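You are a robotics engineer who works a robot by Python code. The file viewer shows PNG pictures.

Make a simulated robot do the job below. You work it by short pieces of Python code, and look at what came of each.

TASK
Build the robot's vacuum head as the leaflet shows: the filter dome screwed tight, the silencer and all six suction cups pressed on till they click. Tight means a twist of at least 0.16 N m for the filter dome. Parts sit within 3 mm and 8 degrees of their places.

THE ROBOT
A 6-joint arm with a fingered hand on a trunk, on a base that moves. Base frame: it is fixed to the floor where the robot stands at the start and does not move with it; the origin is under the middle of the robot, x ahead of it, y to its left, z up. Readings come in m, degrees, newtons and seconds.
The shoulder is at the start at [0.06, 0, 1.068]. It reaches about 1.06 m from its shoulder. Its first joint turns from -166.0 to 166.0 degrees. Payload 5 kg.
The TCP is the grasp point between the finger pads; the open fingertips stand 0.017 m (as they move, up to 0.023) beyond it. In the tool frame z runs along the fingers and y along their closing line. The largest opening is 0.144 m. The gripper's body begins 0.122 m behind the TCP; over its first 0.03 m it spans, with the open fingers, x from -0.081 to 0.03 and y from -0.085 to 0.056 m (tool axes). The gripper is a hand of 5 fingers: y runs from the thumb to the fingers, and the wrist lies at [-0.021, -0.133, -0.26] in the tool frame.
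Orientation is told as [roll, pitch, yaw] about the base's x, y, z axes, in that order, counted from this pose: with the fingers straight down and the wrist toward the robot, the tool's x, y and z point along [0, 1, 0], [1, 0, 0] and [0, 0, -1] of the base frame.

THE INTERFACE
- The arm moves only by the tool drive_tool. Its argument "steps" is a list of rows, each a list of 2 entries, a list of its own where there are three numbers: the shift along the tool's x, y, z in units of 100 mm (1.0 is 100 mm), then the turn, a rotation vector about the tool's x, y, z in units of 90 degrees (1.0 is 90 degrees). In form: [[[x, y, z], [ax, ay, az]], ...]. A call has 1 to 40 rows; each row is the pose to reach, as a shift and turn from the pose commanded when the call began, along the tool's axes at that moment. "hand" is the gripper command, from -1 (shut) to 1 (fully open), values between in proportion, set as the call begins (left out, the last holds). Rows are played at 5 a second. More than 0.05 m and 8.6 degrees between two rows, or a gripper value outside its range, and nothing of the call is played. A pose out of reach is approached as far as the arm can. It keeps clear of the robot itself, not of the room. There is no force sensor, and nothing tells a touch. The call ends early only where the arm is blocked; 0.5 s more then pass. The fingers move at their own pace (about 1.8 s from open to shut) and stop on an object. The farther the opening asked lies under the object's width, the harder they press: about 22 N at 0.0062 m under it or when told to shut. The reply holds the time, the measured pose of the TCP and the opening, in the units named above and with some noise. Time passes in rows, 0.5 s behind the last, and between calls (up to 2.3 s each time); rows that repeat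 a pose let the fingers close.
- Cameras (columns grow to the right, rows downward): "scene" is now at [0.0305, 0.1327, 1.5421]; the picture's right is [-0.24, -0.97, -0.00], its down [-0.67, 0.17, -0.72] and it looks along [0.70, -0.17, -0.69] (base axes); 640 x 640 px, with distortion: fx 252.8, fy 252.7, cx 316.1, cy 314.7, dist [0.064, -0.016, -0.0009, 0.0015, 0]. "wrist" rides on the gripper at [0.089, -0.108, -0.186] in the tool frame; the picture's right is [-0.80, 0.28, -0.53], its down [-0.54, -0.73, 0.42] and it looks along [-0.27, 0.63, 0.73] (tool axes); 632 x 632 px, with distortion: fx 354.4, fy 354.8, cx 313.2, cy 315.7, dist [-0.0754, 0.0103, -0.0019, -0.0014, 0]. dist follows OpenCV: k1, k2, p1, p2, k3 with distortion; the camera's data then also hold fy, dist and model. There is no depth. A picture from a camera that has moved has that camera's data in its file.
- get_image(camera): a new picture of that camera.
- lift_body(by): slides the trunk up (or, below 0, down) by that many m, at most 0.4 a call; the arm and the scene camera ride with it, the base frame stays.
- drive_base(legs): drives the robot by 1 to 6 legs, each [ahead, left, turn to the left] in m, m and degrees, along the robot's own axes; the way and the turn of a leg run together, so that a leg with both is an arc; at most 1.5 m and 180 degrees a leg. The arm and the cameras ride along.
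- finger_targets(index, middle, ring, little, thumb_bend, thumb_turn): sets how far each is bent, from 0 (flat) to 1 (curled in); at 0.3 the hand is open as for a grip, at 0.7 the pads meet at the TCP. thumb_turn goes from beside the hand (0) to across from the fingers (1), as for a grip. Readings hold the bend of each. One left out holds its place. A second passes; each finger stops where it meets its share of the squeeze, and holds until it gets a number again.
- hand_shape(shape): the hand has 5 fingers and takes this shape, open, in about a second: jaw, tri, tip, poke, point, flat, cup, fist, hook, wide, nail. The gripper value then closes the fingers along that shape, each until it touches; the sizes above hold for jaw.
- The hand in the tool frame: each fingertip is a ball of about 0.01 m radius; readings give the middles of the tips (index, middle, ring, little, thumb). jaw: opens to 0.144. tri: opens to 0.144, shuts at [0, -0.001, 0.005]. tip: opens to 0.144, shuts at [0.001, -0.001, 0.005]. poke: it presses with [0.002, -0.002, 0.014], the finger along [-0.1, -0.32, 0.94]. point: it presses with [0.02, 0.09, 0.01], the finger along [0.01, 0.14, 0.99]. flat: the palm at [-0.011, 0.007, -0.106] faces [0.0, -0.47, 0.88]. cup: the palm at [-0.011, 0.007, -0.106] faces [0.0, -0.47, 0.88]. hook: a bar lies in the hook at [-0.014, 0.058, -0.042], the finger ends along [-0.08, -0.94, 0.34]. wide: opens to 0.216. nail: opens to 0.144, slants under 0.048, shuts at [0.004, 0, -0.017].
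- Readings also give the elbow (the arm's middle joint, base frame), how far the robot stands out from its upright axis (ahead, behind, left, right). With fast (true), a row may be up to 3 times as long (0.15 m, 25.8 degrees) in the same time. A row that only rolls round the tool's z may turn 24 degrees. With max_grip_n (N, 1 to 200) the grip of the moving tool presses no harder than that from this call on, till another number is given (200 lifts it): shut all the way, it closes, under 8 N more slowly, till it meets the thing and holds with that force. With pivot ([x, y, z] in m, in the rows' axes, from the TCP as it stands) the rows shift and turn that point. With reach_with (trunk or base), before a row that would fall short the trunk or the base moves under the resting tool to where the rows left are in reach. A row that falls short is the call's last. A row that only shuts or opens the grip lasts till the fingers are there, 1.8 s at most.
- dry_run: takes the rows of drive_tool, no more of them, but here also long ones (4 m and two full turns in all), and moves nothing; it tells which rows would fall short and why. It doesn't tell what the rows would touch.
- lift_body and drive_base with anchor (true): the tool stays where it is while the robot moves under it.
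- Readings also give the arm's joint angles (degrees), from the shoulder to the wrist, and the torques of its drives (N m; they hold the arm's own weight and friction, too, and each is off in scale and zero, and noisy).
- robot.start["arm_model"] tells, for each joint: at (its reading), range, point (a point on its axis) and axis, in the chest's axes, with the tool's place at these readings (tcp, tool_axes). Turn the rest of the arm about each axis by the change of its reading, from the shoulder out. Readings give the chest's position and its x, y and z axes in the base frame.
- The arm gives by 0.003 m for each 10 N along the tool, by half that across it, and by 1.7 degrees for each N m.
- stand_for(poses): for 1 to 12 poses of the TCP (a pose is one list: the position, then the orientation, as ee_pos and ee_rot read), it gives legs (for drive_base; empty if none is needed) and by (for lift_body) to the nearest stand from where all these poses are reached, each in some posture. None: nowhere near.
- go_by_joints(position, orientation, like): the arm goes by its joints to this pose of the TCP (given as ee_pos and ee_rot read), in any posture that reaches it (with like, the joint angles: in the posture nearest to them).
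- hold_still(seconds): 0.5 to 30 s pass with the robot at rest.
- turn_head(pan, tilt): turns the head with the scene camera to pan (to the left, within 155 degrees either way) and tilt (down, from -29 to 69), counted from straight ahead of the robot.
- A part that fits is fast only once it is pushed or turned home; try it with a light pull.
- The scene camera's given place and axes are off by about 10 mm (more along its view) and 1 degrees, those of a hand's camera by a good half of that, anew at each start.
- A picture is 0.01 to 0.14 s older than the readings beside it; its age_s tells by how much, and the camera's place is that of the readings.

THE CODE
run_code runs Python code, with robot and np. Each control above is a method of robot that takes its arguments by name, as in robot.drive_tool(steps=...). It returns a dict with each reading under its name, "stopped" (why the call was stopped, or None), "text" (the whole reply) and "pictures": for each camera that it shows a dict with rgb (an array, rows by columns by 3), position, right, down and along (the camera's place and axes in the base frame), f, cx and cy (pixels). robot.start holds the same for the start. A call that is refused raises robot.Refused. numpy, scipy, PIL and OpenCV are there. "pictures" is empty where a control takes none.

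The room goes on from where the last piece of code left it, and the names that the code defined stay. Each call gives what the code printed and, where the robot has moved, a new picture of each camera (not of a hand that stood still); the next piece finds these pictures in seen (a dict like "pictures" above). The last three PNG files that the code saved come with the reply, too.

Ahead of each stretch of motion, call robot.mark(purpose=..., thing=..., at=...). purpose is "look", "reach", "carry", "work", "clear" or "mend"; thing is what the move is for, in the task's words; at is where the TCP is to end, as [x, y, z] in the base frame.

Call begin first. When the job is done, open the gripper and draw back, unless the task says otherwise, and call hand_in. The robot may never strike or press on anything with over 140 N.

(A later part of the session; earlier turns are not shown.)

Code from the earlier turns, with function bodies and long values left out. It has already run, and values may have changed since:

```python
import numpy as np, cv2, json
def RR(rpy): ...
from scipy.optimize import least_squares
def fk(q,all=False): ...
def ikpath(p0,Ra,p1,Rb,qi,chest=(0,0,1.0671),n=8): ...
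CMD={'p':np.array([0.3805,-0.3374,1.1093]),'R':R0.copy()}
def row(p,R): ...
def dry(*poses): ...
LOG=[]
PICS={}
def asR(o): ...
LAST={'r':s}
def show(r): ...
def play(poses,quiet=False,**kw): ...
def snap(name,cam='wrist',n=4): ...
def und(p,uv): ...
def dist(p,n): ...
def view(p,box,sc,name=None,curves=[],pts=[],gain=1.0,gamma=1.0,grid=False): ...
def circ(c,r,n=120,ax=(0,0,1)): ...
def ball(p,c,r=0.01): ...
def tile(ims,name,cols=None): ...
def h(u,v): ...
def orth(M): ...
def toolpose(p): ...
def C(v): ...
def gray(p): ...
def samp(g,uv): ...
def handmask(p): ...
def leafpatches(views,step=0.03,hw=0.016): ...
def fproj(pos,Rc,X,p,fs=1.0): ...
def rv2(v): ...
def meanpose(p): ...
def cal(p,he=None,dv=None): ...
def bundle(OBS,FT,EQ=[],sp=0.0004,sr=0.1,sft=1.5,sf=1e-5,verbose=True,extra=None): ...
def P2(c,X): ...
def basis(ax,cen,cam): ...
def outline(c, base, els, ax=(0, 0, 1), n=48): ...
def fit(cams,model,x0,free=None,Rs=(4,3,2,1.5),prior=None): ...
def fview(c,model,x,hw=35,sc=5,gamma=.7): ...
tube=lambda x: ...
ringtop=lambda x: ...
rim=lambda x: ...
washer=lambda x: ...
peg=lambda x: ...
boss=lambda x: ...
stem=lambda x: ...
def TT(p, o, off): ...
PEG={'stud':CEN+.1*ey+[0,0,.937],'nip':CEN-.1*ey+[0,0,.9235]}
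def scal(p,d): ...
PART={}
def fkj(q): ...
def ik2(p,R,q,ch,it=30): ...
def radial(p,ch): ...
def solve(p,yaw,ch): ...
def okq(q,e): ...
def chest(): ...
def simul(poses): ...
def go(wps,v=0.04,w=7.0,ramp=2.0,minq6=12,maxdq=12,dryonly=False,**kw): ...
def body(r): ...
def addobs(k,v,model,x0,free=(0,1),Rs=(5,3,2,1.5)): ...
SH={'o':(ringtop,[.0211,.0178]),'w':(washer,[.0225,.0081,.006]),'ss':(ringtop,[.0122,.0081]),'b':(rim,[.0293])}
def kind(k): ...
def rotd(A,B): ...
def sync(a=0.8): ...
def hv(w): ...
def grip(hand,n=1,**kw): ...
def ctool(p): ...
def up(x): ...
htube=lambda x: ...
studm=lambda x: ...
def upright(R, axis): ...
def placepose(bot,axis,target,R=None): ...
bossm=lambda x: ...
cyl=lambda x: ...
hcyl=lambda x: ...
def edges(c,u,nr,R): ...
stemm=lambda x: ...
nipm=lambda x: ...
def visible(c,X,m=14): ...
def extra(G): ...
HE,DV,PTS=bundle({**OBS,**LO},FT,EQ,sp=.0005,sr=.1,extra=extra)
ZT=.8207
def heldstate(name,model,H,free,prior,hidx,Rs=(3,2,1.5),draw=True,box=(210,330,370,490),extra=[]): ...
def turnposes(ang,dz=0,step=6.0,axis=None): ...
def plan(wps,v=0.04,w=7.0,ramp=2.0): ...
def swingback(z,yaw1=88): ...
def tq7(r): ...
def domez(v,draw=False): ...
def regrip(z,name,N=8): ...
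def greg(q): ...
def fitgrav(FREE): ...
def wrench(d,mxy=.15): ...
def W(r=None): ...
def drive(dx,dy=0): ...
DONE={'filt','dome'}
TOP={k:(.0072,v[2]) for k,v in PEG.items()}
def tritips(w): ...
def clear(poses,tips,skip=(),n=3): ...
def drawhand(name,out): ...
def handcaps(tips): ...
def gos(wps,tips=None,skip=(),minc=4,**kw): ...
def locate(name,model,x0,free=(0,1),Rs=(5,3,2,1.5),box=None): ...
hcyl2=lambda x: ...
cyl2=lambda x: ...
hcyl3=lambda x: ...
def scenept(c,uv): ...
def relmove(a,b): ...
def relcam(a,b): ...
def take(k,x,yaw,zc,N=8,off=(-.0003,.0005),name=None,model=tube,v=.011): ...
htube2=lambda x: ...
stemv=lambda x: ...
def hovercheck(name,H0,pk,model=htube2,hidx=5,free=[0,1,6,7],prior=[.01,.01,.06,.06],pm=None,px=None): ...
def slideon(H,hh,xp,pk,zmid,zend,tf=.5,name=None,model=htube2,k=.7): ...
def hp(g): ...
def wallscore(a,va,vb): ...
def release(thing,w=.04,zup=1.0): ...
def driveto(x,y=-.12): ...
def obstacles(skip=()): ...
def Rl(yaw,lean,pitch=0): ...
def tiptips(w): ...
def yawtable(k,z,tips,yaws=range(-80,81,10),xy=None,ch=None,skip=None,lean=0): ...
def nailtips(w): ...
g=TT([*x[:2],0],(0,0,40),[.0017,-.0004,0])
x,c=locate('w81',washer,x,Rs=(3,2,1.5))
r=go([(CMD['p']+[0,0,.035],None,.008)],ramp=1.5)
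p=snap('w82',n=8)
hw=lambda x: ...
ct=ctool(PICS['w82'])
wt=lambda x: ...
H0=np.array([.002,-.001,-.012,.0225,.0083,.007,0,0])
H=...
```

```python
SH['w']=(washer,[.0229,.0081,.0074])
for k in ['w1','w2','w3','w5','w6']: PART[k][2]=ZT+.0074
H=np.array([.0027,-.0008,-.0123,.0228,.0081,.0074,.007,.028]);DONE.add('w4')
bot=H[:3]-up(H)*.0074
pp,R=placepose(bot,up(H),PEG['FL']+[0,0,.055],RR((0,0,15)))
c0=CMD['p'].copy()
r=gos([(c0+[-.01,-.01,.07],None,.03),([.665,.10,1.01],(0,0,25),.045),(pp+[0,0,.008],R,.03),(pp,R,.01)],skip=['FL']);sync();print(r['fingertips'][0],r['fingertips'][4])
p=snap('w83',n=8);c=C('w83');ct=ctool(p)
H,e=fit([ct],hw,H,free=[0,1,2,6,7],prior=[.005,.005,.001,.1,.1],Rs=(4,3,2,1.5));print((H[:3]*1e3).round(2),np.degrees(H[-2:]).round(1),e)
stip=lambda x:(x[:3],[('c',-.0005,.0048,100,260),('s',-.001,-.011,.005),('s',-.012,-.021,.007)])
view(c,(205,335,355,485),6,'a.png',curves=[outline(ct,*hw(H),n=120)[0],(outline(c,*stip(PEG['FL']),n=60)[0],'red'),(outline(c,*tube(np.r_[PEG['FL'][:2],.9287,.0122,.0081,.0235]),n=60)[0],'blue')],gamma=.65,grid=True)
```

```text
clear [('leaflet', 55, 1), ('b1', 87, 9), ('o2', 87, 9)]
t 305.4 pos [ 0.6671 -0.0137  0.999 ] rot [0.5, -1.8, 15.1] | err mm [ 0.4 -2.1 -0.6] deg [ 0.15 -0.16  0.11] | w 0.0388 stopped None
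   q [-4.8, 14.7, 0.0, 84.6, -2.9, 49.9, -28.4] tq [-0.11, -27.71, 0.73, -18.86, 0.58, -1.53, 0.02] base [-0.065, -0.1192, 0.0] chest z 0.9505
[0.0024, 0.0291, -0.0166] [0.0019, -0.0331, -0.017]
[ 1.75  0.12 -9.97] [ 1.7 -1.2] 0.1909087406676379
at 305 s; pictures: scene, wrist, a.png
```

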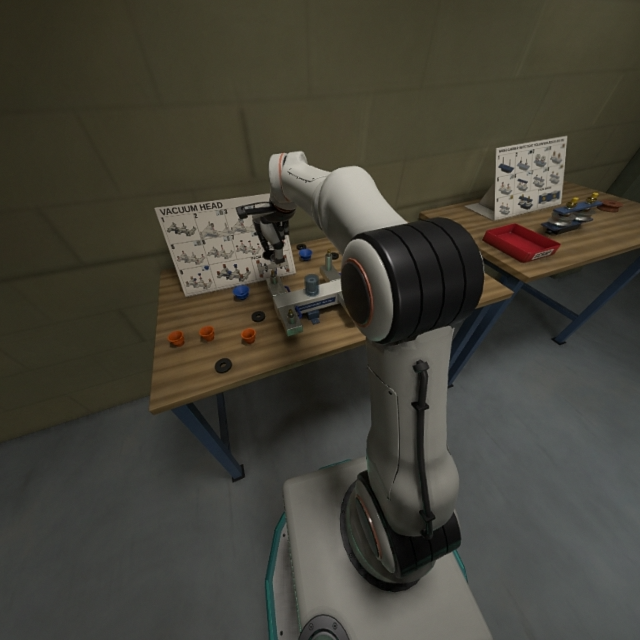

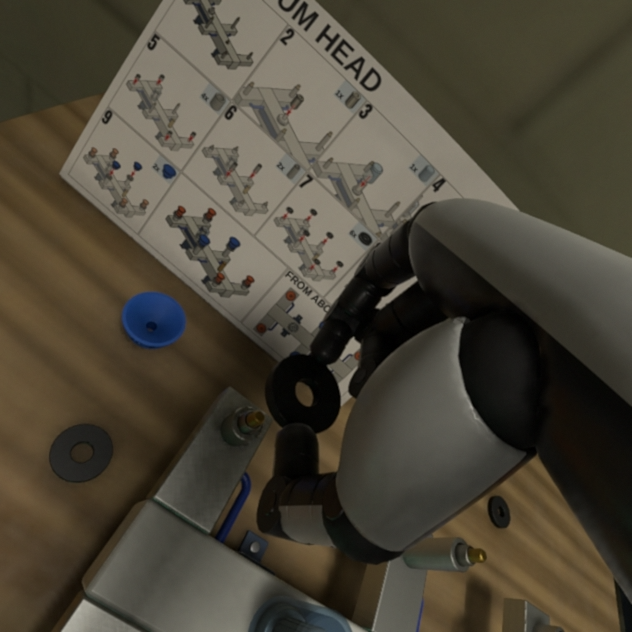

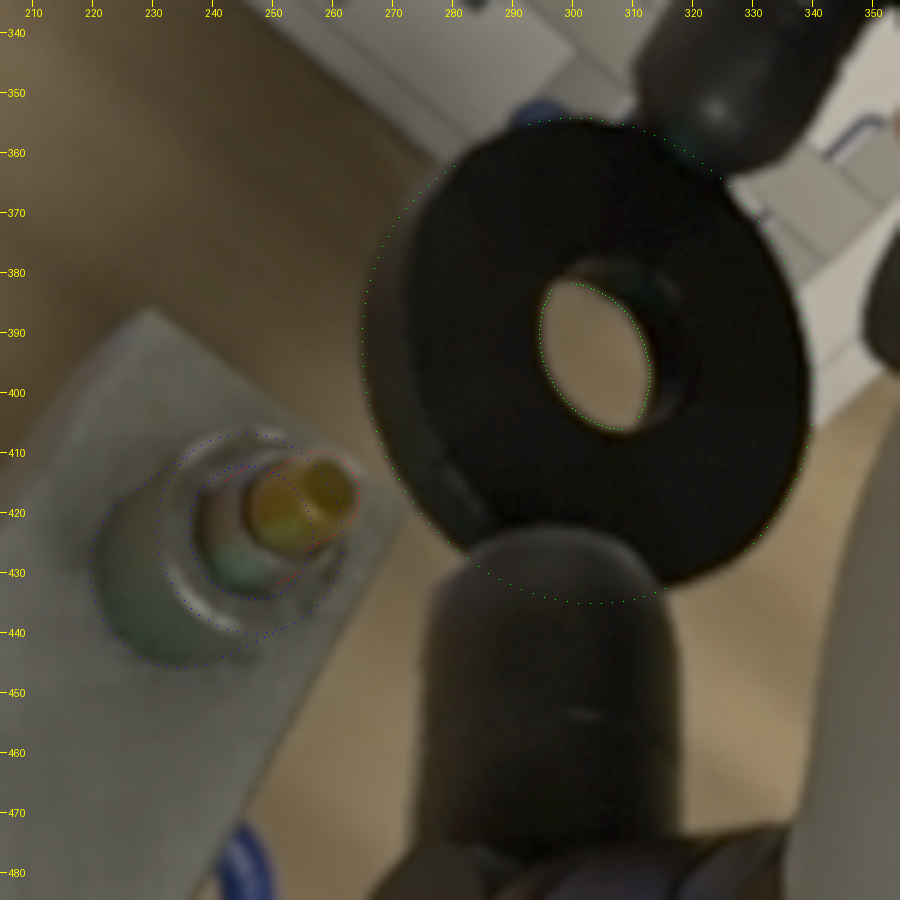

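```python
H,e=fit([ct],hw,np.r_[.0028,-.001,-.0127,H[3:]],free=[0,1,6,7],prior=[.005,.005,.05,.05],Rs=(3,2,1.5));print((H[:3]*1e3).round(2),np.degrees(H[-2:]).round(1),e)
xs,e=fit([c],tube,np.r_[PEG['FL'][:2],.9287,.0122,.0081,.0235],free=[0,1],prior=[.002,.002],Rs=(3,2,1.5));print('spacer',((xs[:2]-PEG['FL'][:2])*1e3).round(2),e)
stip=lambda x:(x[:3],[('c',0,.0037),('c',-.0105,.0057,-80,80),('s',-.012,-.021,.007)])
xt,e=fit([c],stip,PEG['FL'],free=[0,1],prior=[.002,.002],Rs=(2,1.5));print('tip',((xt[:2]-PEG['FL'][:2])*1e3).round(2),e)
im1=view(c,(215,395,275,455),10,curves=[outline(c,*stip(xt),n=60)[0],(outline(c,*tube(xs),n=60)[0],'red')],gamma=.65,grid=True)
c2=C('w76');xt2,e=fit([c2],stip,PEG['FM'],free=[0,1],prior=[.002,.002],Rs=(2,1.5));print('tipFM',((xt2[:2]-PEG['FM'][:2])*1e3).round(2),e)
im2=view(c2,(285,365,345,425),10,curves=[outline(c2,*stip(xt2),n=60)[0]],gamma=.65,grid=True)
tile([im1,im2],'b.png')
xy=(xs[:2]+xt[:2]+PEG['FL'][:2])/3
bot=H[:3]-up(H)*.0074
pp,R=placepose(bot,up(np.r_[H[-2:]*.7]),np.r_[xy,.9415])
r=go([(pp+[0,0,.014],R,.012),(pp,R,.006)],ramp=1.5);W()
p=snap('w84',n=8);c=C('w84');ct=ctool(p)
H2,e=fit([ct],hw,H,free=[0,1,6,7],prior=[.005,.005,.05,.05],Rs=(3,2,1.5));print((H2[:3]*1e3).round(2),np.degrees(H2[-2:]).round(1),e)
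print('washer bottom',((c['T']+c['TR']@bot)*1e3).round(1),'peg',(xy*1e3).round(1))
view(c,(255,345,355,445),9,'a.png',curves=[outline(ct,*hw(H2),n=120)[0],(outline(c,*stip(np.r_[xy,PEG['FL'][2]]),n=60)[0],'red')],gamma=.55,grid=True)
```

```text
[  2.92  -1.37 -12.7 ] [-0.5  0.1] 0.2614126767865354
spacer [ 0.06 -0.25] 0.22639636580108133
tip [ 0.01 -0.1 ] 0.14558426893566134
tipFM [0.29 0.07] 0.20158113459463628
t 307.4 pos [ 0.6673 -0.0147  0.9362] rot [-0.3, 0.1, 15.3] | err mm [ 0.3 -2.6 -0. ] deg [0.01 0.14 0.18] | w 0.0388 stopped None
   q [-5.2, 17.2, 0.0, 89.6, -1.5, 42.9, -27.1] tq [0.22, -28.35, 1.29, -18.55, 0.61, -1.64, 0.06] base [-0.065, -0.1192, 0.0] chest z 0.9504
   F [-0.1  0.6  0.2] M [-0.04 -0.04 -0.04]
[  2.78  -1.27 -12.7 ] [-0.3  1.3] 0.1968036605000685
washer bottom [664.8 -11.1 940.7] peg [664.9  -9.5]
at 307 s; pictures: scene, wrist, b.png, a.png
```

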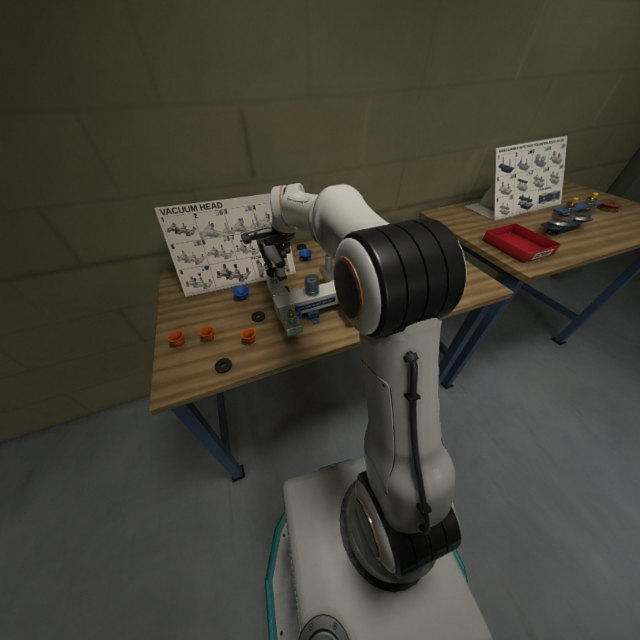

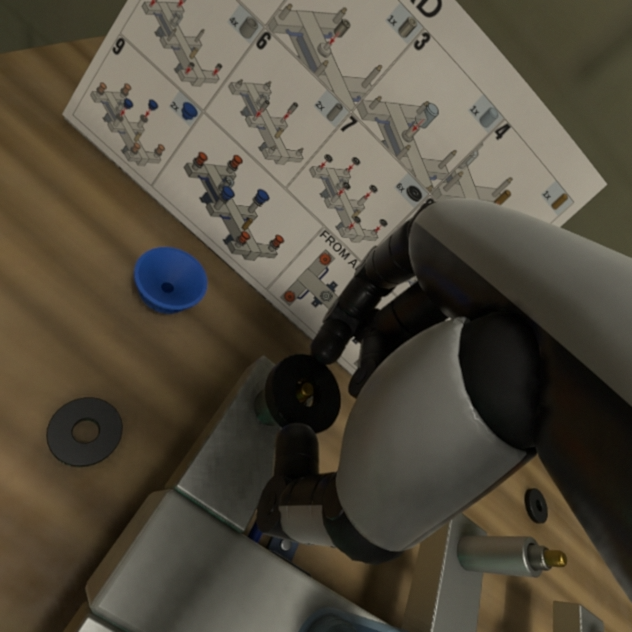

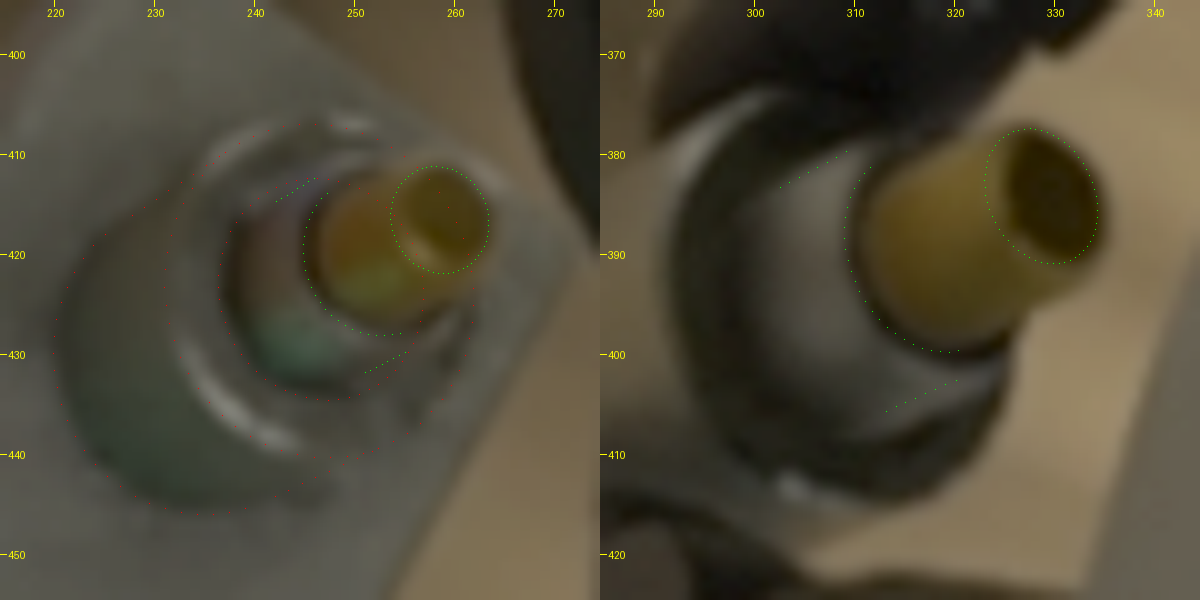

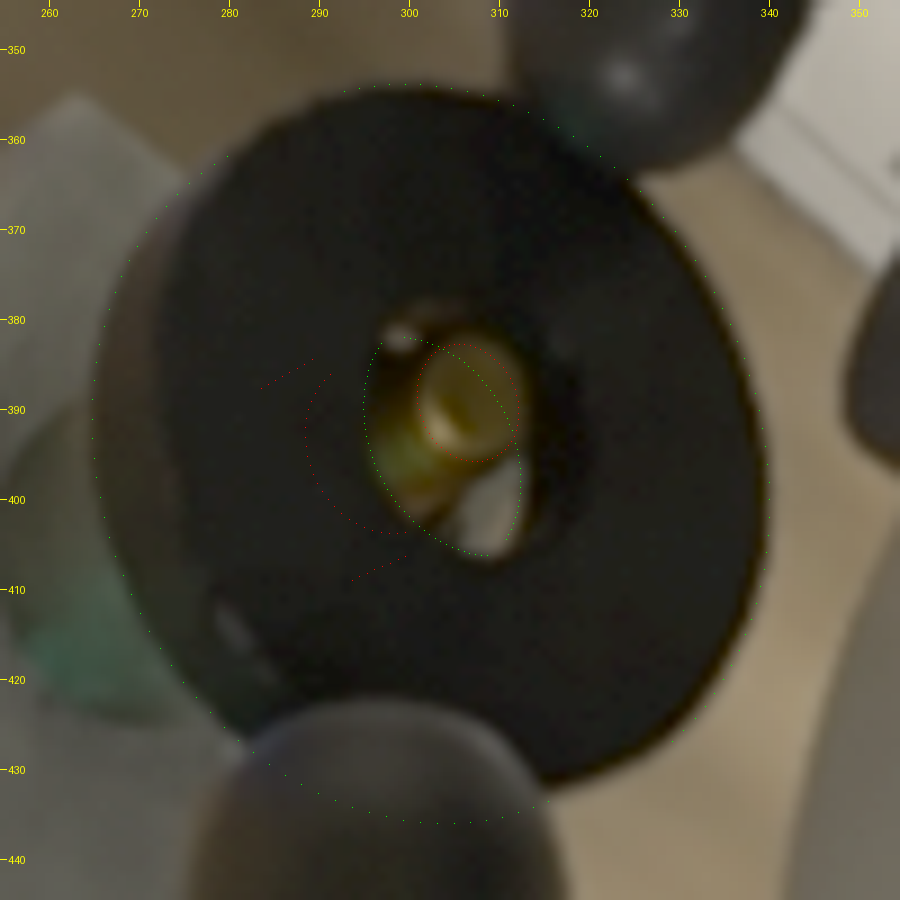

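```python
c0=CMD['p'].copy()
r=go([(c0+[0,.002,-.001],None,.003),(c0+[0,.0018,-.0112],None,.005)],ramp=1.2);W()
p=snap('w85',n=8);c=C('w85');ct=ctool(p)
H2,e=fit([ct],hw,H,free=[0,1,6,7],prior=[.005,.005,.05,.05],Rs=(3,2,1.5));print((H2[:3]*1e3).round(2),np.degrees(H2[-2:]).round(1),e)
print('washer bottom',((c['T']+c['TR']@bot)*1e3).round(1),'peg',(xy*1e3).round(1))
view(c,(255,345,355,445),9,'a.png',curves=[outline(ct,*hw(H2),n=120)[0],(outline(c,*stip(np.r_[xy,PEG['FL'][2]]),n=60)[0],'red')],gamma=.55,grid=True)
```

```text
t 308.4 pos [ 0.6671 -0.0106  0.9249] rot [-0.3, 0.1, 15.3] | err mm [ 0.1 -0.3 -0.1] deg [0.01 0.14 0.18] | w 0.0387 stopped None
   q [-5.5, 17.6, 0.0, 90.6, -1.0, 41.3, -26.5] tq [-0.96, -27.29, 1.52, -17.89, 0.7, -1.21, 0.08] base [-0.065, -0.1193, 0.0] chest z 0.9505
   F [-0.9  1.9 -0.9] M [-0.11  0.   -0.02]
[  2.17  -0.89 -12.7 ] [0.9 1.5] 0.14039891428902967
washer bottom [664.9  -8.3 930.1] peg [664.9  -9.5]
at 308 s; pictures: scene, wrist, a.png
```

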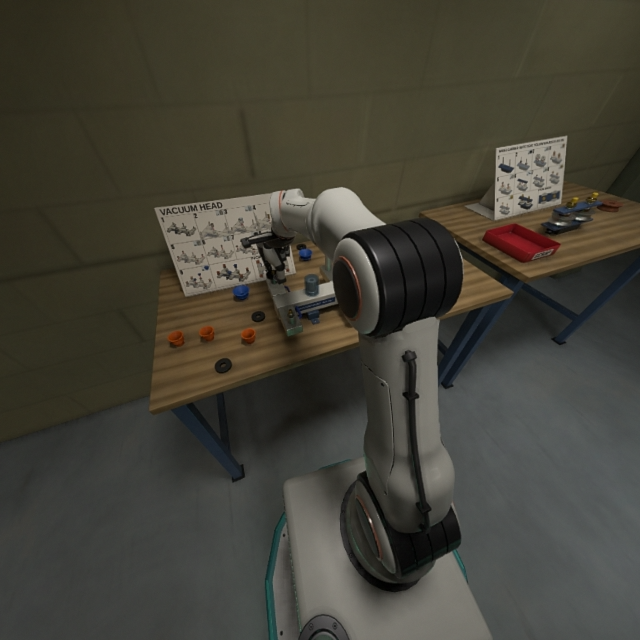

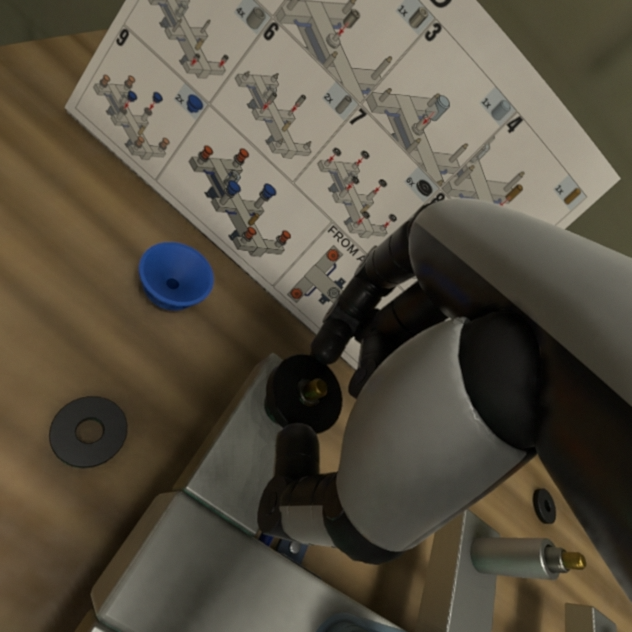

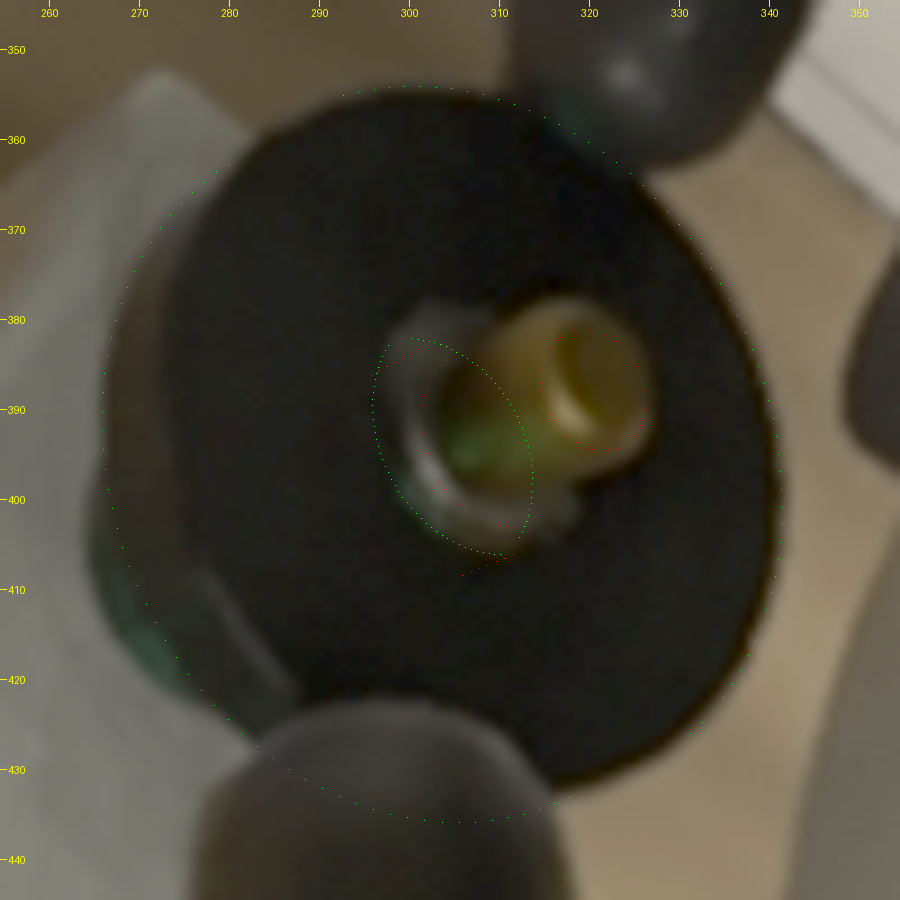

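```python
release('washer',w=.056,zup=.98);TOP['FL']=(.0229,.95)
p=snap('w86',n=6);c=C('w86');ct=ctool(p)
xw,e=fit([c],washer,np.r_[xy,.9361,SH['w'][1]],free=[0,1,2],Rs=(3,2,1.5));print((xw[:3]*1e3).round(1),e)
def backp(c,uv,axis,val):
    f=lambda y:(P2(c,np.insert(y,axis,val))[0]-uv)
    return np.insert(least_squares(f,[0,-.02]).x,axis,val)
ct2=ctool(PICS['w82'])
for nm,uv in (('thumb tip',(297,445)),('thumb ip',(288,508)),('thumb mp',(375,525)),('ind tip',(325,350)),('ind dip',(350,305)),('ind pip',(388,258))): print(nm,(backp(ct2,uv,0,.002 if 'th' in nm or 'tip' in nm else .005)*1e3).round(0))
Cp=handcaps(PICS['w82']['tips'])
for a,b,rr in Cp[:2]+Cp[8:11]: print((a*1e3).round(),(b*1e3).round(),rr)
view(c,(235,315,385,465),6,'a.png',curves=[outline(c,*washer(xw),n=120)[0]],gamma=.6,grid=True)
```

```text
tips [[-0.0004, 0.0381, -0.0085], [-0.0132, -0.0053, -0.0677], [0.0003, -0.0393, -0.0109]]
[664.8  -9.7 936.4] 0.1398150422230639
thumb tip [  2. -34. -19.]
thumb ip [  2. -64. -30.]
thumb mp [  2. -70. -87.]
ind tip [  2.  28. -16.]
ind dip [  5.  51. -36.]
ind pip [  5.  71. -66.]
[  3.  29. -15.] [  9.  61. -47.] 0.0115
[  9.  61. -47.] [ 16.  43. -92.] 0.013
[  2. -33. -17.] [  0. -45. -28.] 0.012
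[  0. -45. -28.] [  0. -47. -70.] 0.014
[  0. -47. -70.] [   5.  -45. -125.] 0.024
at 310 s; pictures: scene, wrist, a.png
```

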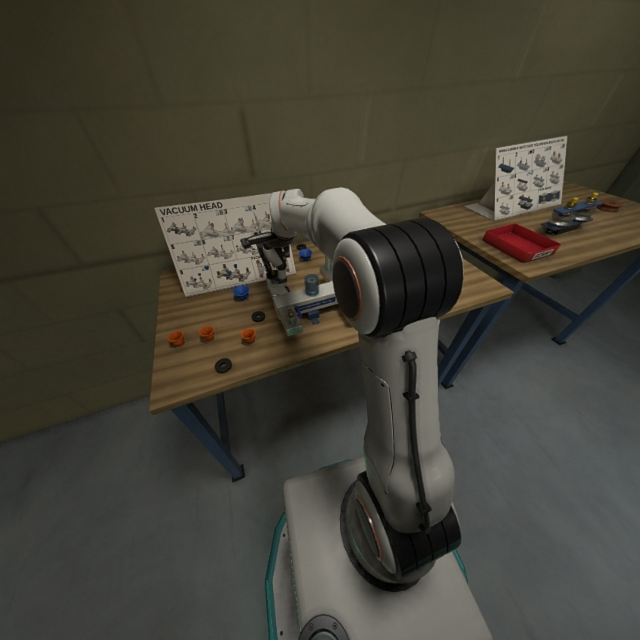

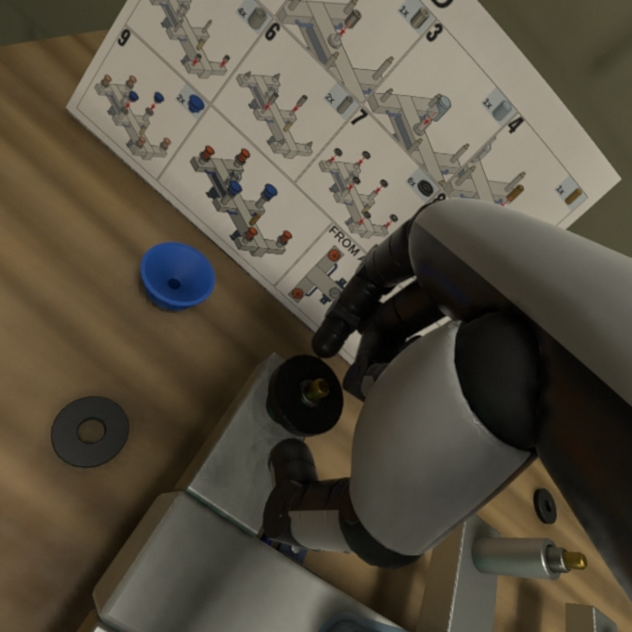

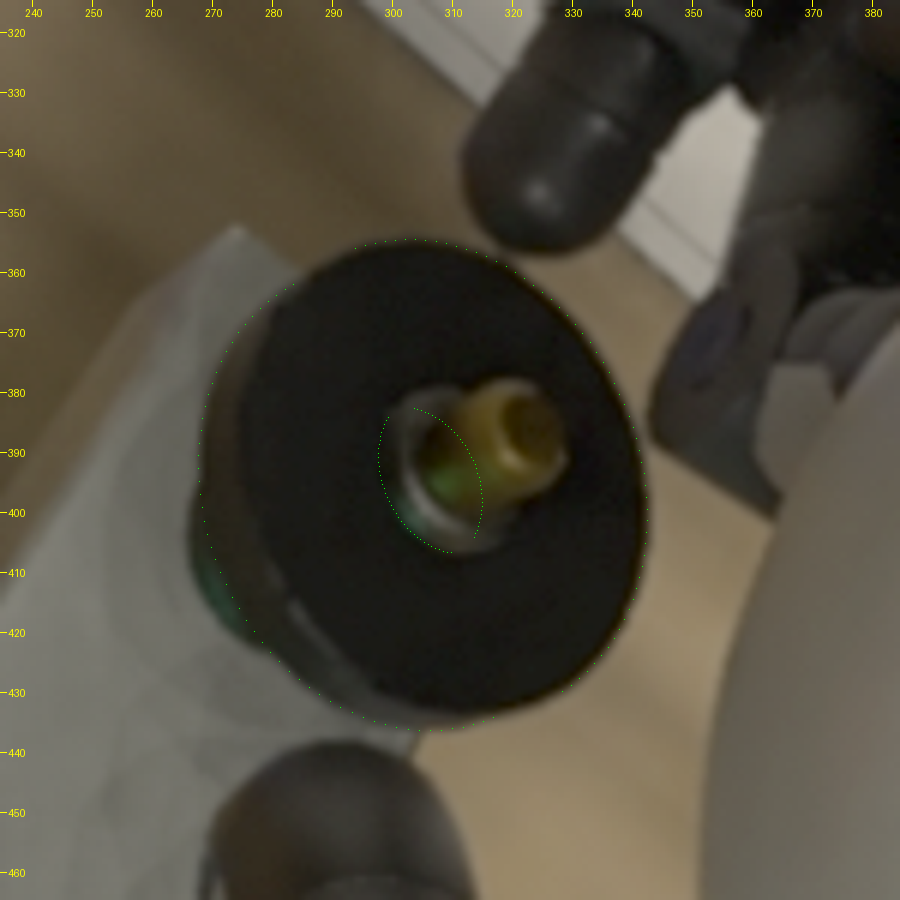

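```python
_hc2=handcaps
def handcaps(tips):
    Cp=_hc2(tips);t=np.array(tips)
    if t[4,2]<-.005:
        dip=t[0]+[.003,.022,-.02];pip=np.array([.008,t[0,1]*.4+.059,-.066])
        Cp[0]=(t[0],dip,.0115);Cp[1]=(dip,pip,.013);Cp.append((pip,np.array([.016,.043,-.1]),.014))
        ip=t[4]+[0,-.029,-.013];mp=np.array([.002,-.07,-.087])
        Cp[8]=(t[4],ip,.012);Cp[9]=(ip,mp,.015);Cp[10]=(mp,np.array([.005,-.045,-.125]),.022)
    return Cp
def nailtips(w=.05): return [[.002,w/2+.0098,-.0157],[-.0133,-.0053,-.0672],[-.035,-.0096,-.0791],[-.0519,-.0119,-.0879],[.0015,-w/2-.0105,-.0157]]
for ln in (0,8,12,16): yawtable('w5',.815,nailtips(),lean=ln,yaws=range(10,61,5))
yawtable('w6',.815,nailtips())
chB=[.08,-.12,.951]
for k in ('w1','w2','w3'):
    for ln in (0,): yawtable(k,.815,nailtips(),lean=ln,ch=chB)
for pk in ('NL','NM'): yawtable(pk,PEG[pk][2]-.026,nailtips(.056),xy=PEG[pk][:2],skip=[pk])
for pk in ('FM','FR','NR'): yawtable(pk,PEG[pk][2]-.026,nailtips(.056),xy=PEG[pk][:2],skip=[pk],ch=chB)
```

```text
w5 0 10:-10FL.13 15:-11FL.13 20:-10FL.13 25:-7FL.13 30:-5arm.6 35:-4arm.6 40:-2arm.6 45:-5beam.10 50:-9beam.10 55:-13beam.10 60:-17beam.10
w5 8 10:-1arm.7 15:1arm.7 20:3arm.7 25:5arm.7 30:7arm.6 35:7arm.6 40:8arm.6 45:5beam.10 50:0beam.10 55:-6beam.10 60:-10beam.10
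w5 12 10:3arm.7 15:5arm.7 20:7arm.7 25:10arm.7 30:13arm.7 35:13arm.6 40:14arm.6 45:10beam.10 50:4beam.10 55:-1beam.10 60:-6beam.10
w5 16 10:7arm.7 15:9arm.7 20:11arm.7 25:14arm.7 30:17arm.7 45:11beam.9 50:6beam.9 55:2beam.9 60:-3beam.10
w6 0 -80:27o3.1 -70:18o3.1 -60:13o3.1 -50:12o3.1 -40:16o3.1 -30:23o3.1 -20:32o3.1 -10:36o3.5 0:29o3.7 10:22o3.7 20:19o3.7 40:22o3.7 50:29o3.7 60:37o3.6 70:41o2.7 80:35o2.7
w1 0 -40:-13leaflet.16 -30:-15leaflet.16 -20:-17leaflet.15 -10:-17leaflet.15 0:-13leaflet.15 10:-10wall.1 20:-10wall.17
w2 0 -80:19b2.9 -70:25b2.9 -60:35b2.9 -50:45b2.9 -40:54w3.7 -30:50w3.7 -20:49w3.7 -10:52w3.7 0:55w3.7 10:56FM.15 20:55FM.15 30:53b2.1 40:42b2.1 50:33b2.1
w3 0 -80:34w2.9 -70:39w2.9 -60:47w2.9 -50:57w2.9 -40:55FR.14 -30:50FR.14 -20:48FR.14 -10:47arm.10 0:45arm.10 10:45arm.10 20:43FR.15 30:36FR.15
NL 0 -80:25arm.8 -70:25arm.8 -60:24arm.0 -50:23arm.0 -40:22arm.8 -30:22arm.8 -20:22arm.0 -10:22arm.0 0:22arm.0 10:22arm.0 20:22arm.0 30:22arm.0 40:22arm.0 50:22arm.8 60:22arm.8 70:23arm.8 80:24arm.8
NM 0 -80:53arm.8 -70:53arm.8 -60:53arm.8 -50:52arm.8 -40:52arm.8 -30:51arm.8 -20:52arm.0 -10:52arm.0 0:52arm.0 10:52arm.0 20:52arm.0 30:52arm.0 40:52arm.0 50:51arm.8 60:52arm.8 70:52arm.8 80:53arm.8
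FM 0 -80:53arm.8 -70:53arm.8 -60:50stud.9 -50:43stud.9 -40:41stud.9 -30:42stud.9 -20:46stud.9 -10:51arm.8 0:51arm.8 10:51arm.8 20:51arm.8 30:51arm.8 40:51arm.8 50:51arm.8 60:52arm.8 70:52arm.8 80:53arm.8
FR 0 -80:25arm.8 -70:25arm.0 -60:24arm.0 -50:23arm.0 -40:22arm.8 -30:22arm.8 -20:22arm.8 -10:22arm.8 0:22arm.8 10:22arm.8 20:22arm.8 30:22arm.8 40:22arm.8 50:22arm.8 60:22arm.8 70:23arm.8 80:24arm.8
NR 0 -80:25arm.8 -70:25arm.0 -60:24arm.0 -50:23arm.0 -40:22arm.8 -30:22arm.8 -20:22arm.0 -10:22arm.0 0:22arm.0 10:23arm.0 20:22arm.0 30:22arm.0 40:22arm.0 50:22arm.8 60:22arm.8 70:23arm.8
at 310 s; pictures: none, as the robot has not moved
```

```python
for ch in ([.08,-.12,.951],[.08,-.2,.951],[.14,-.12,.951]):
    print(ch)
    for ln in (10,15,20,25,30): yawtable('w1',.815,nailtips(),lean=ln,ch=ch,yaws=range(30,101,10))
print(PTS.keys());print({k:np.round(v,3) for k,v in PTS.items() if 'leaf' in k or 'tab' in k.lower()})
print([ (l[2]['t'],l[2]['robot x, y, heading']) for i,l in enumerate(LOG) if i==0 or abs(l[2]['robot x, y, heading'][0]-LOG[i-1][2]['robot x, y, heading'][0])>.01])
ims=[view(C(v),(0,0,632,632),1,gamma=.7) for v in ('w34','w55','w75','w56')];tile(ims,'a.png',2)
```

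```text
[0.08, -0.12, 0.951]
w1 10 
w1 15 30:-2wall.17 50:0wall.13
w1 20 50:7wall.13 60:9wall.13
w1 25 50:14b2.9 60:17wall.13 70:21wall.13
w1 30 50:9b2.9 60:18b2.10 70:27b2.10
[0.08, -0.2, 0.951]
w1 10 30:-5wall.17
w1 15 30:-2wall.17 40:1wall.13 50:0wall.13 60:0wall.13
w1 20 30:-3b2.9 60:9wall.13 70:12wall.13
w1 25 30:-6b2.9 60:17wall.13 70:21wall.13 80:22wall.7
w1 30 30:-8b2.9 60:18b2.10 70:27b2.10 80:22leaffoot.1
[0.14, -0.12, 0.951]
w1 10 30:-5wall.17 40:-4wall.13 50:-6wall.13 60:-7wall.13 70:-6wall.13
w1 15 30:-2wall.17 40:1wall.13 50:0wall.13 60:0wall.13 70:3wall.13 80:7wall.13
w1 20 30:-3b2.9 40:6wall.13 50:7wall.13 60:9wall.13 70:12wall.13 80:16wall.13 90:19wall.7
w1 25 30:-6b2.9 40:3b2.9 50:14b2.9 60:17wall.13 70:21wall.13 80:22wall.7 90:22leaffoot.1
w1 30 30:-8b2.9 40:-2b2.9 50:9b2.9 60:18b2.10 70:27b2.10 80:22leaffoot.1 90:20leaffoot.1 100:23leaffoot.1
dict_keys(['stud', 'FL', 'NM', 'FM', 'NR', 'nip', 'leafBR', 'leafTR', 'leafBL', 'w1', 'w2', 'w4', 'filt', 'ss2', 'o3', 'ss3', 'bolt1', 'bolt2', 'b1', 'o1', 'o2', 'w6', 'ss1', 'NL', 'FR', 'w5', 'L0_0', 'L0_1', 'L0_2', 'L0_3', 'L0_4', 'L0_5', 'L0_6', 'L1_0', 'L1_1', 'L1_2', 'L1_3', 'L1_4', 'L1_5', 'L1_6', 'L2_0', 'L2_1', 'L2_2', 'L2_3', 'L2_4', 'L2_5', 'L2_6', 'L3_0', 'L3_1', 'L3_2', 'L3_3', 'L3_4', 'L3_5', 'L3_6', 'L4_0', 'L4_1', 'L4_2', 'L4_3', 'L4_4', 'L4_6', 'L5_0', 'L5_1', 'L5_2', 'L5_3', 'L5_4', 'L5_6', 'L6_0', 'L6_1', 'L6_2', 'L6_3', 'L6_4', 'L6_5', 'L7_0', 'L7_1', 'L7_2', 'L7_3', 'L7_4', 'L7_5', 'L7_6', 'L8_0', 'L8_1', 'L8_2', 'L8_3', 'L8_4', 'L8_5', 'L9_0', 'L9_1', 'L9_2', 'L9_3', 'L9_4', 'L9_6'])
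{'leafBR': array([ 0.804, -0.106,  0.827]), 'leafTR': array([ 0.955, -0.094,  1.085]), 'leafBL': array([0.768, 0.311, 0.827])}
[(1.9, [0.0018, 0.0016, -0.0]), (17.8, [-0.0597, -0.1199, 0.1]), (153.8, [0.0847, -0.1147, 0.1]), (210.4, [-0.0648, -0.1192, 0.0])]
at 310 s; pictures: a.png
```

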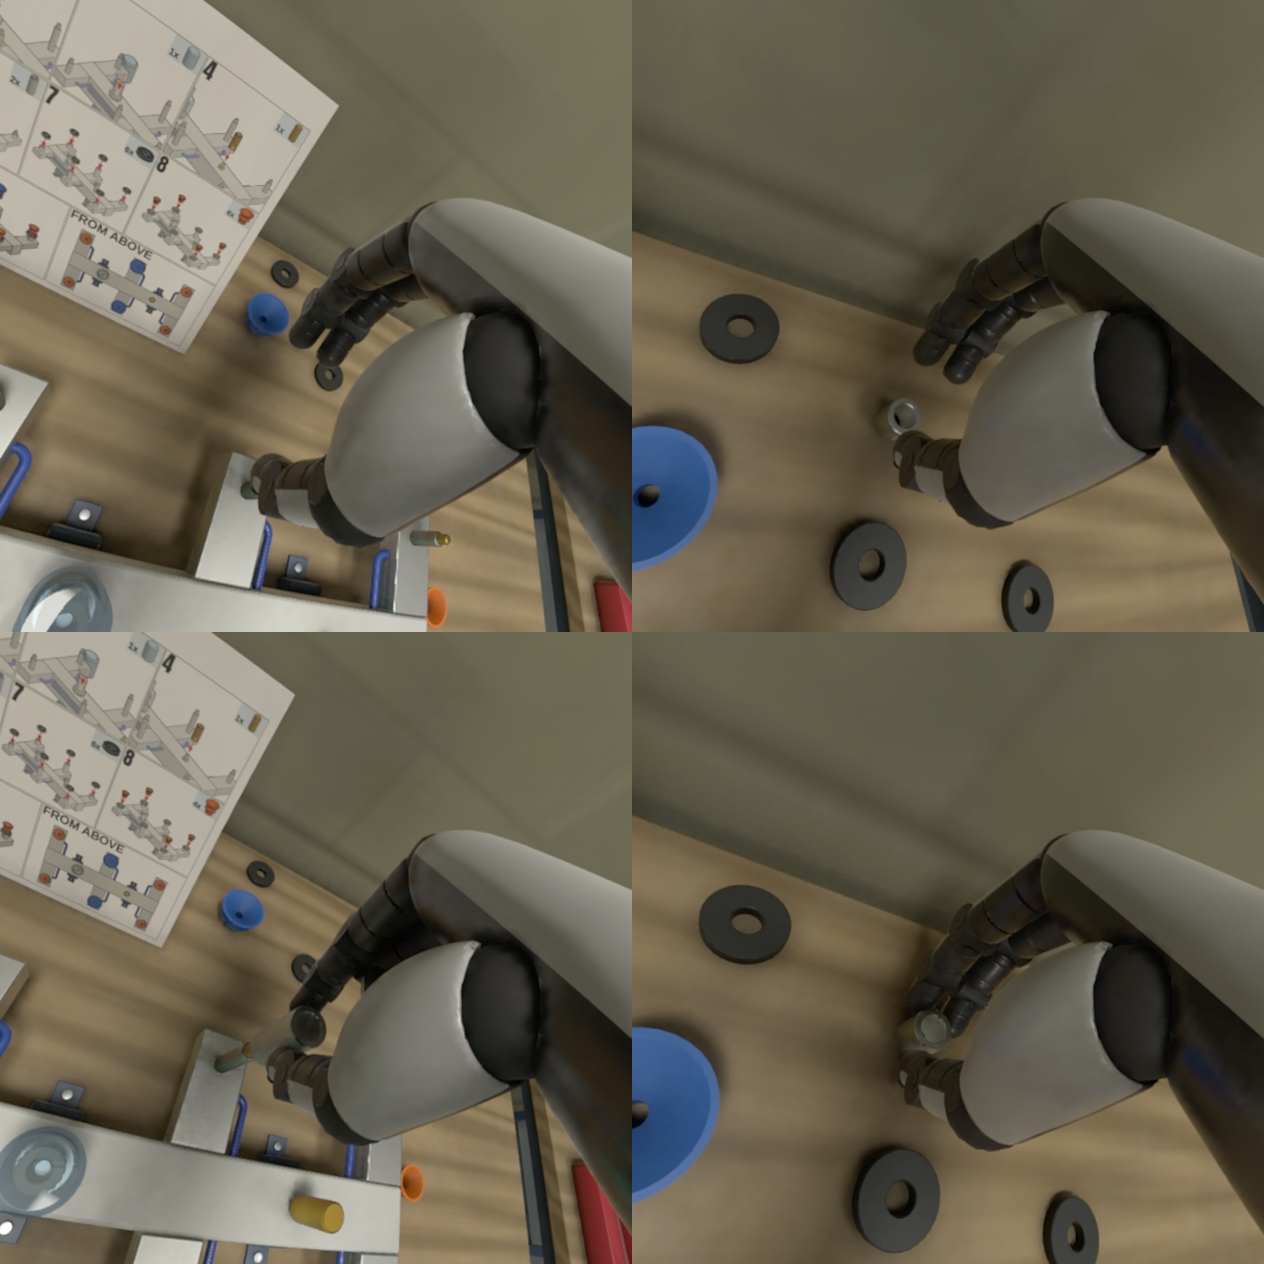

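```python
NOFF=np.array([.002,-.0004,-.0157])
def nailpose(xy,zc,R):  # TCP so that the ball centres stand at zc and the pinch line runs through xy
    q=NOFF+[0,0,.006];p=np.r_[xy,0]-R@q;p[2]=zc-(R@NOFF)[2];return p
def wtake(k,x,R,name):
    PART[k]=x[:3].copy();g=nailpose(x[:2],.8298,R)
    r=gos([(g+[0,0,.012],R,.011),(g,R,.005)],skip=[k],minc=3,hand=hv(.050),tips=nailtips(.05),ramp=1.5);w=W()
    x2,c=locate(name,washer,x,Rs=(3,2,1.5));tp=np.array([c['T']+c['TR']@np.array(r['fingertips'][i]) for i in (0,4)])
    off=c['TR'].T@(np.r_[x2[:2],ZT+.005]-tp.mean(0));print('   tips z',(tp[:,2]*1e3).round(1),'washer from the tips',(off*1e3).round(1))
    return x2,c,tp,w
R5=Rl(33,14);p=PART['w5'];hp=nailpose(p[:2],.878,R5)
robot.mark(purpose='reach',thing='washer',at=list(nailpose(p[:2],.83,R5)))
c0=CMD['p'].copy()
wps=[(c0+[0,0,.045],None,.02),(hp+[0,.012,.10],R5,.025),(hp,R5,.018)]
go(wps,dryonly=True);q,e=ik2(nailpose(p[:2],.83,R5),R5,LAST['r']['joint angles'],chest());print(q.round(),e)
r=gos(wps,skip=['w5'],minc=-20,tips=nailtips(.056),dryonly=True)
print(clear(plan(wps)[3:],nailtips(.056),['w5']))
```

```text
rows 15 min [-18.   8.   0.  86. -13.  25. -28.] max [ -6.  18.   0. 107.  -1.  47. -24.] dq [2.8 2.  0.  2.8 2.2 2.7 0.6] E 0.0
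[-17.  16.   0. 110.  -9.  17. -21.] 3.1905864268333377e-07
   clear [('FL', 6, 8), ('beam', 18, 9), ('arm', 18, 9)]
rows 15 min [-18.   8.   0.  86. -13.  25. -28.] max [ -6.  18.   0. 107.  -1.  47. -24.] dq [2.8 2.  0.  2.8 2.2 2.7 0.6] E 0.0
[('beam', 18, 9), ('arm', 18, 9), ('FL', 18, 7)]
at 310 s; pictures: scene, wrist
```

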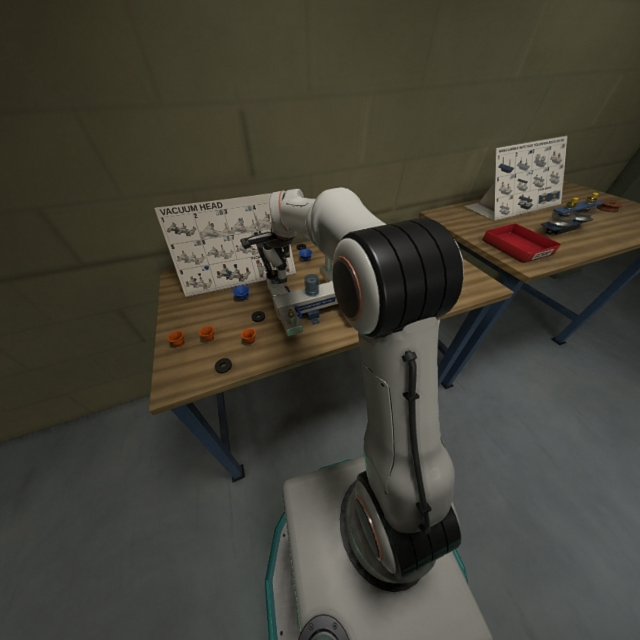

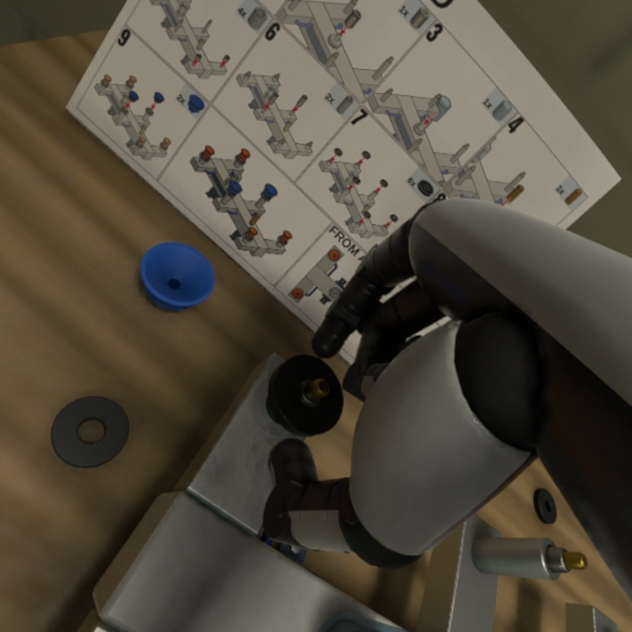

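```python
R5=Rl(33,13);hp=nailpose(p[:2],.878,R5)
wps=[(c0+[0,0,.05],None,.02),(hp+[0,.012,.105],R5,.025),(hp,R5,.018)]
r=gos(wps,skip=['w5'],tips=nailtips(.056));sync()
x,c=locate('w87',washer,np.r_[p,SH['w'][1]])
print(clear([(nailpose(x[:2],.8298,R5),R5)],nailtips(.05),['w5']))
```

```text
clear [('FL', 6, 8), ('beam', 18, 9), ('arm', 18, 9)]
t 313.2 pos [0.5984 0.0623 0.8623] rot [-13.1, 0.0, 32.9] | err mm [ 0.8  0.2 -0.9] deg [-0.08 -0.05 -0.1 ] | w 0.056 stopped None
   q [-16.7, 11.8, 0.0, 107.6, -7.0, 25.0, -26.3] tq [0.14, -25.34, 1.23, -17.27, 0.04, -1.79, 0.05] base [-0.065, -0.1192, 0.0] chest z 0.9505
   found [594.7  65.1 828.1] moved [-0.3 -0.3  0. ] e 0.2 tool [11.  -1.3 33.1]
[('arm', 11, 6), ('beam', 15, 6), ('FL', 20, 13)]
at 313 s; pictures: scene, wrist, a.png
```

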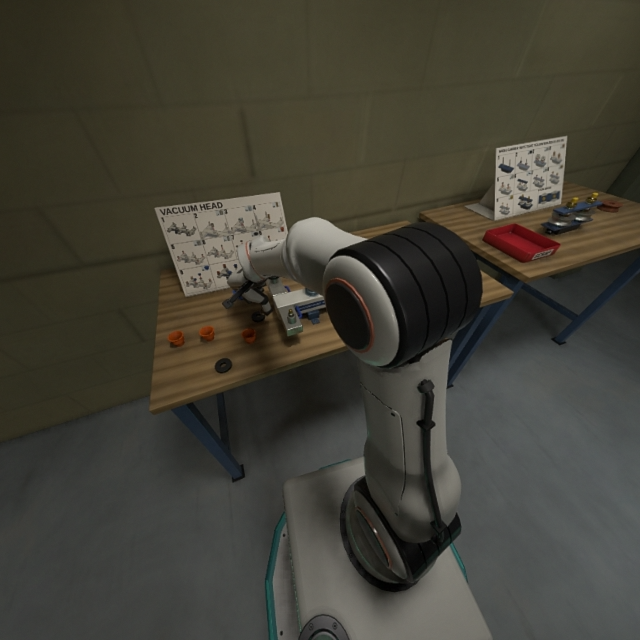

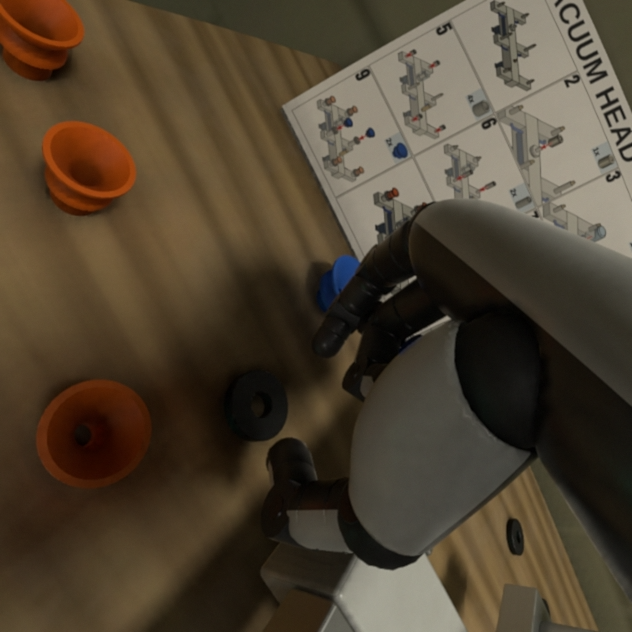

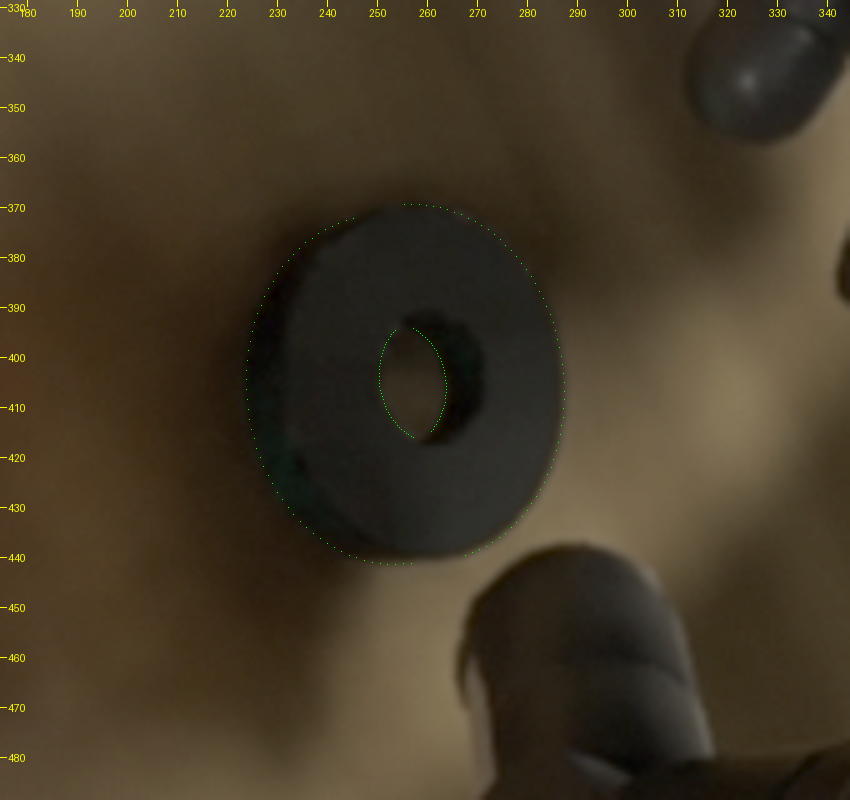

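```python
x,c,tp,w=wtake('w5',x,R5,'w88')
```

```text
clear [('arm', 11, 6), ('beam', 15, 6), ('FL', 18, 7)]
t 315.3 pos [0.5995 0.0608 0.8179] rot [-12.9, -0.3, 32.8] | err mm [ 2.2 -1.   2.9] deg [ 0.25 -0.2  -0.2 ] | w 0.0498 stopped None
   q [-16.4, 15.1, 0.0, 110.4, -4.5, 17.6, -25.1] tq [0.12, -22.61, 1.25, -14.1, 0.42, -1.35, 0.04] base [-0.065, -0.1193, 0.0] chest z 0.9505
   F [-0.2  1.  -5.2] M [ 0.06 -0.06  0.08]
   found [595.3  64.7 828.1] moved [ 0.6 -0.4  0. ] e 0.22 tool [  3.   -0.3 -11.4]
   tips z [831.9 833.4] washer from the tips [2.3 0.2 6.6]
at 315 s; pictures: scene, wrist, a.png
```

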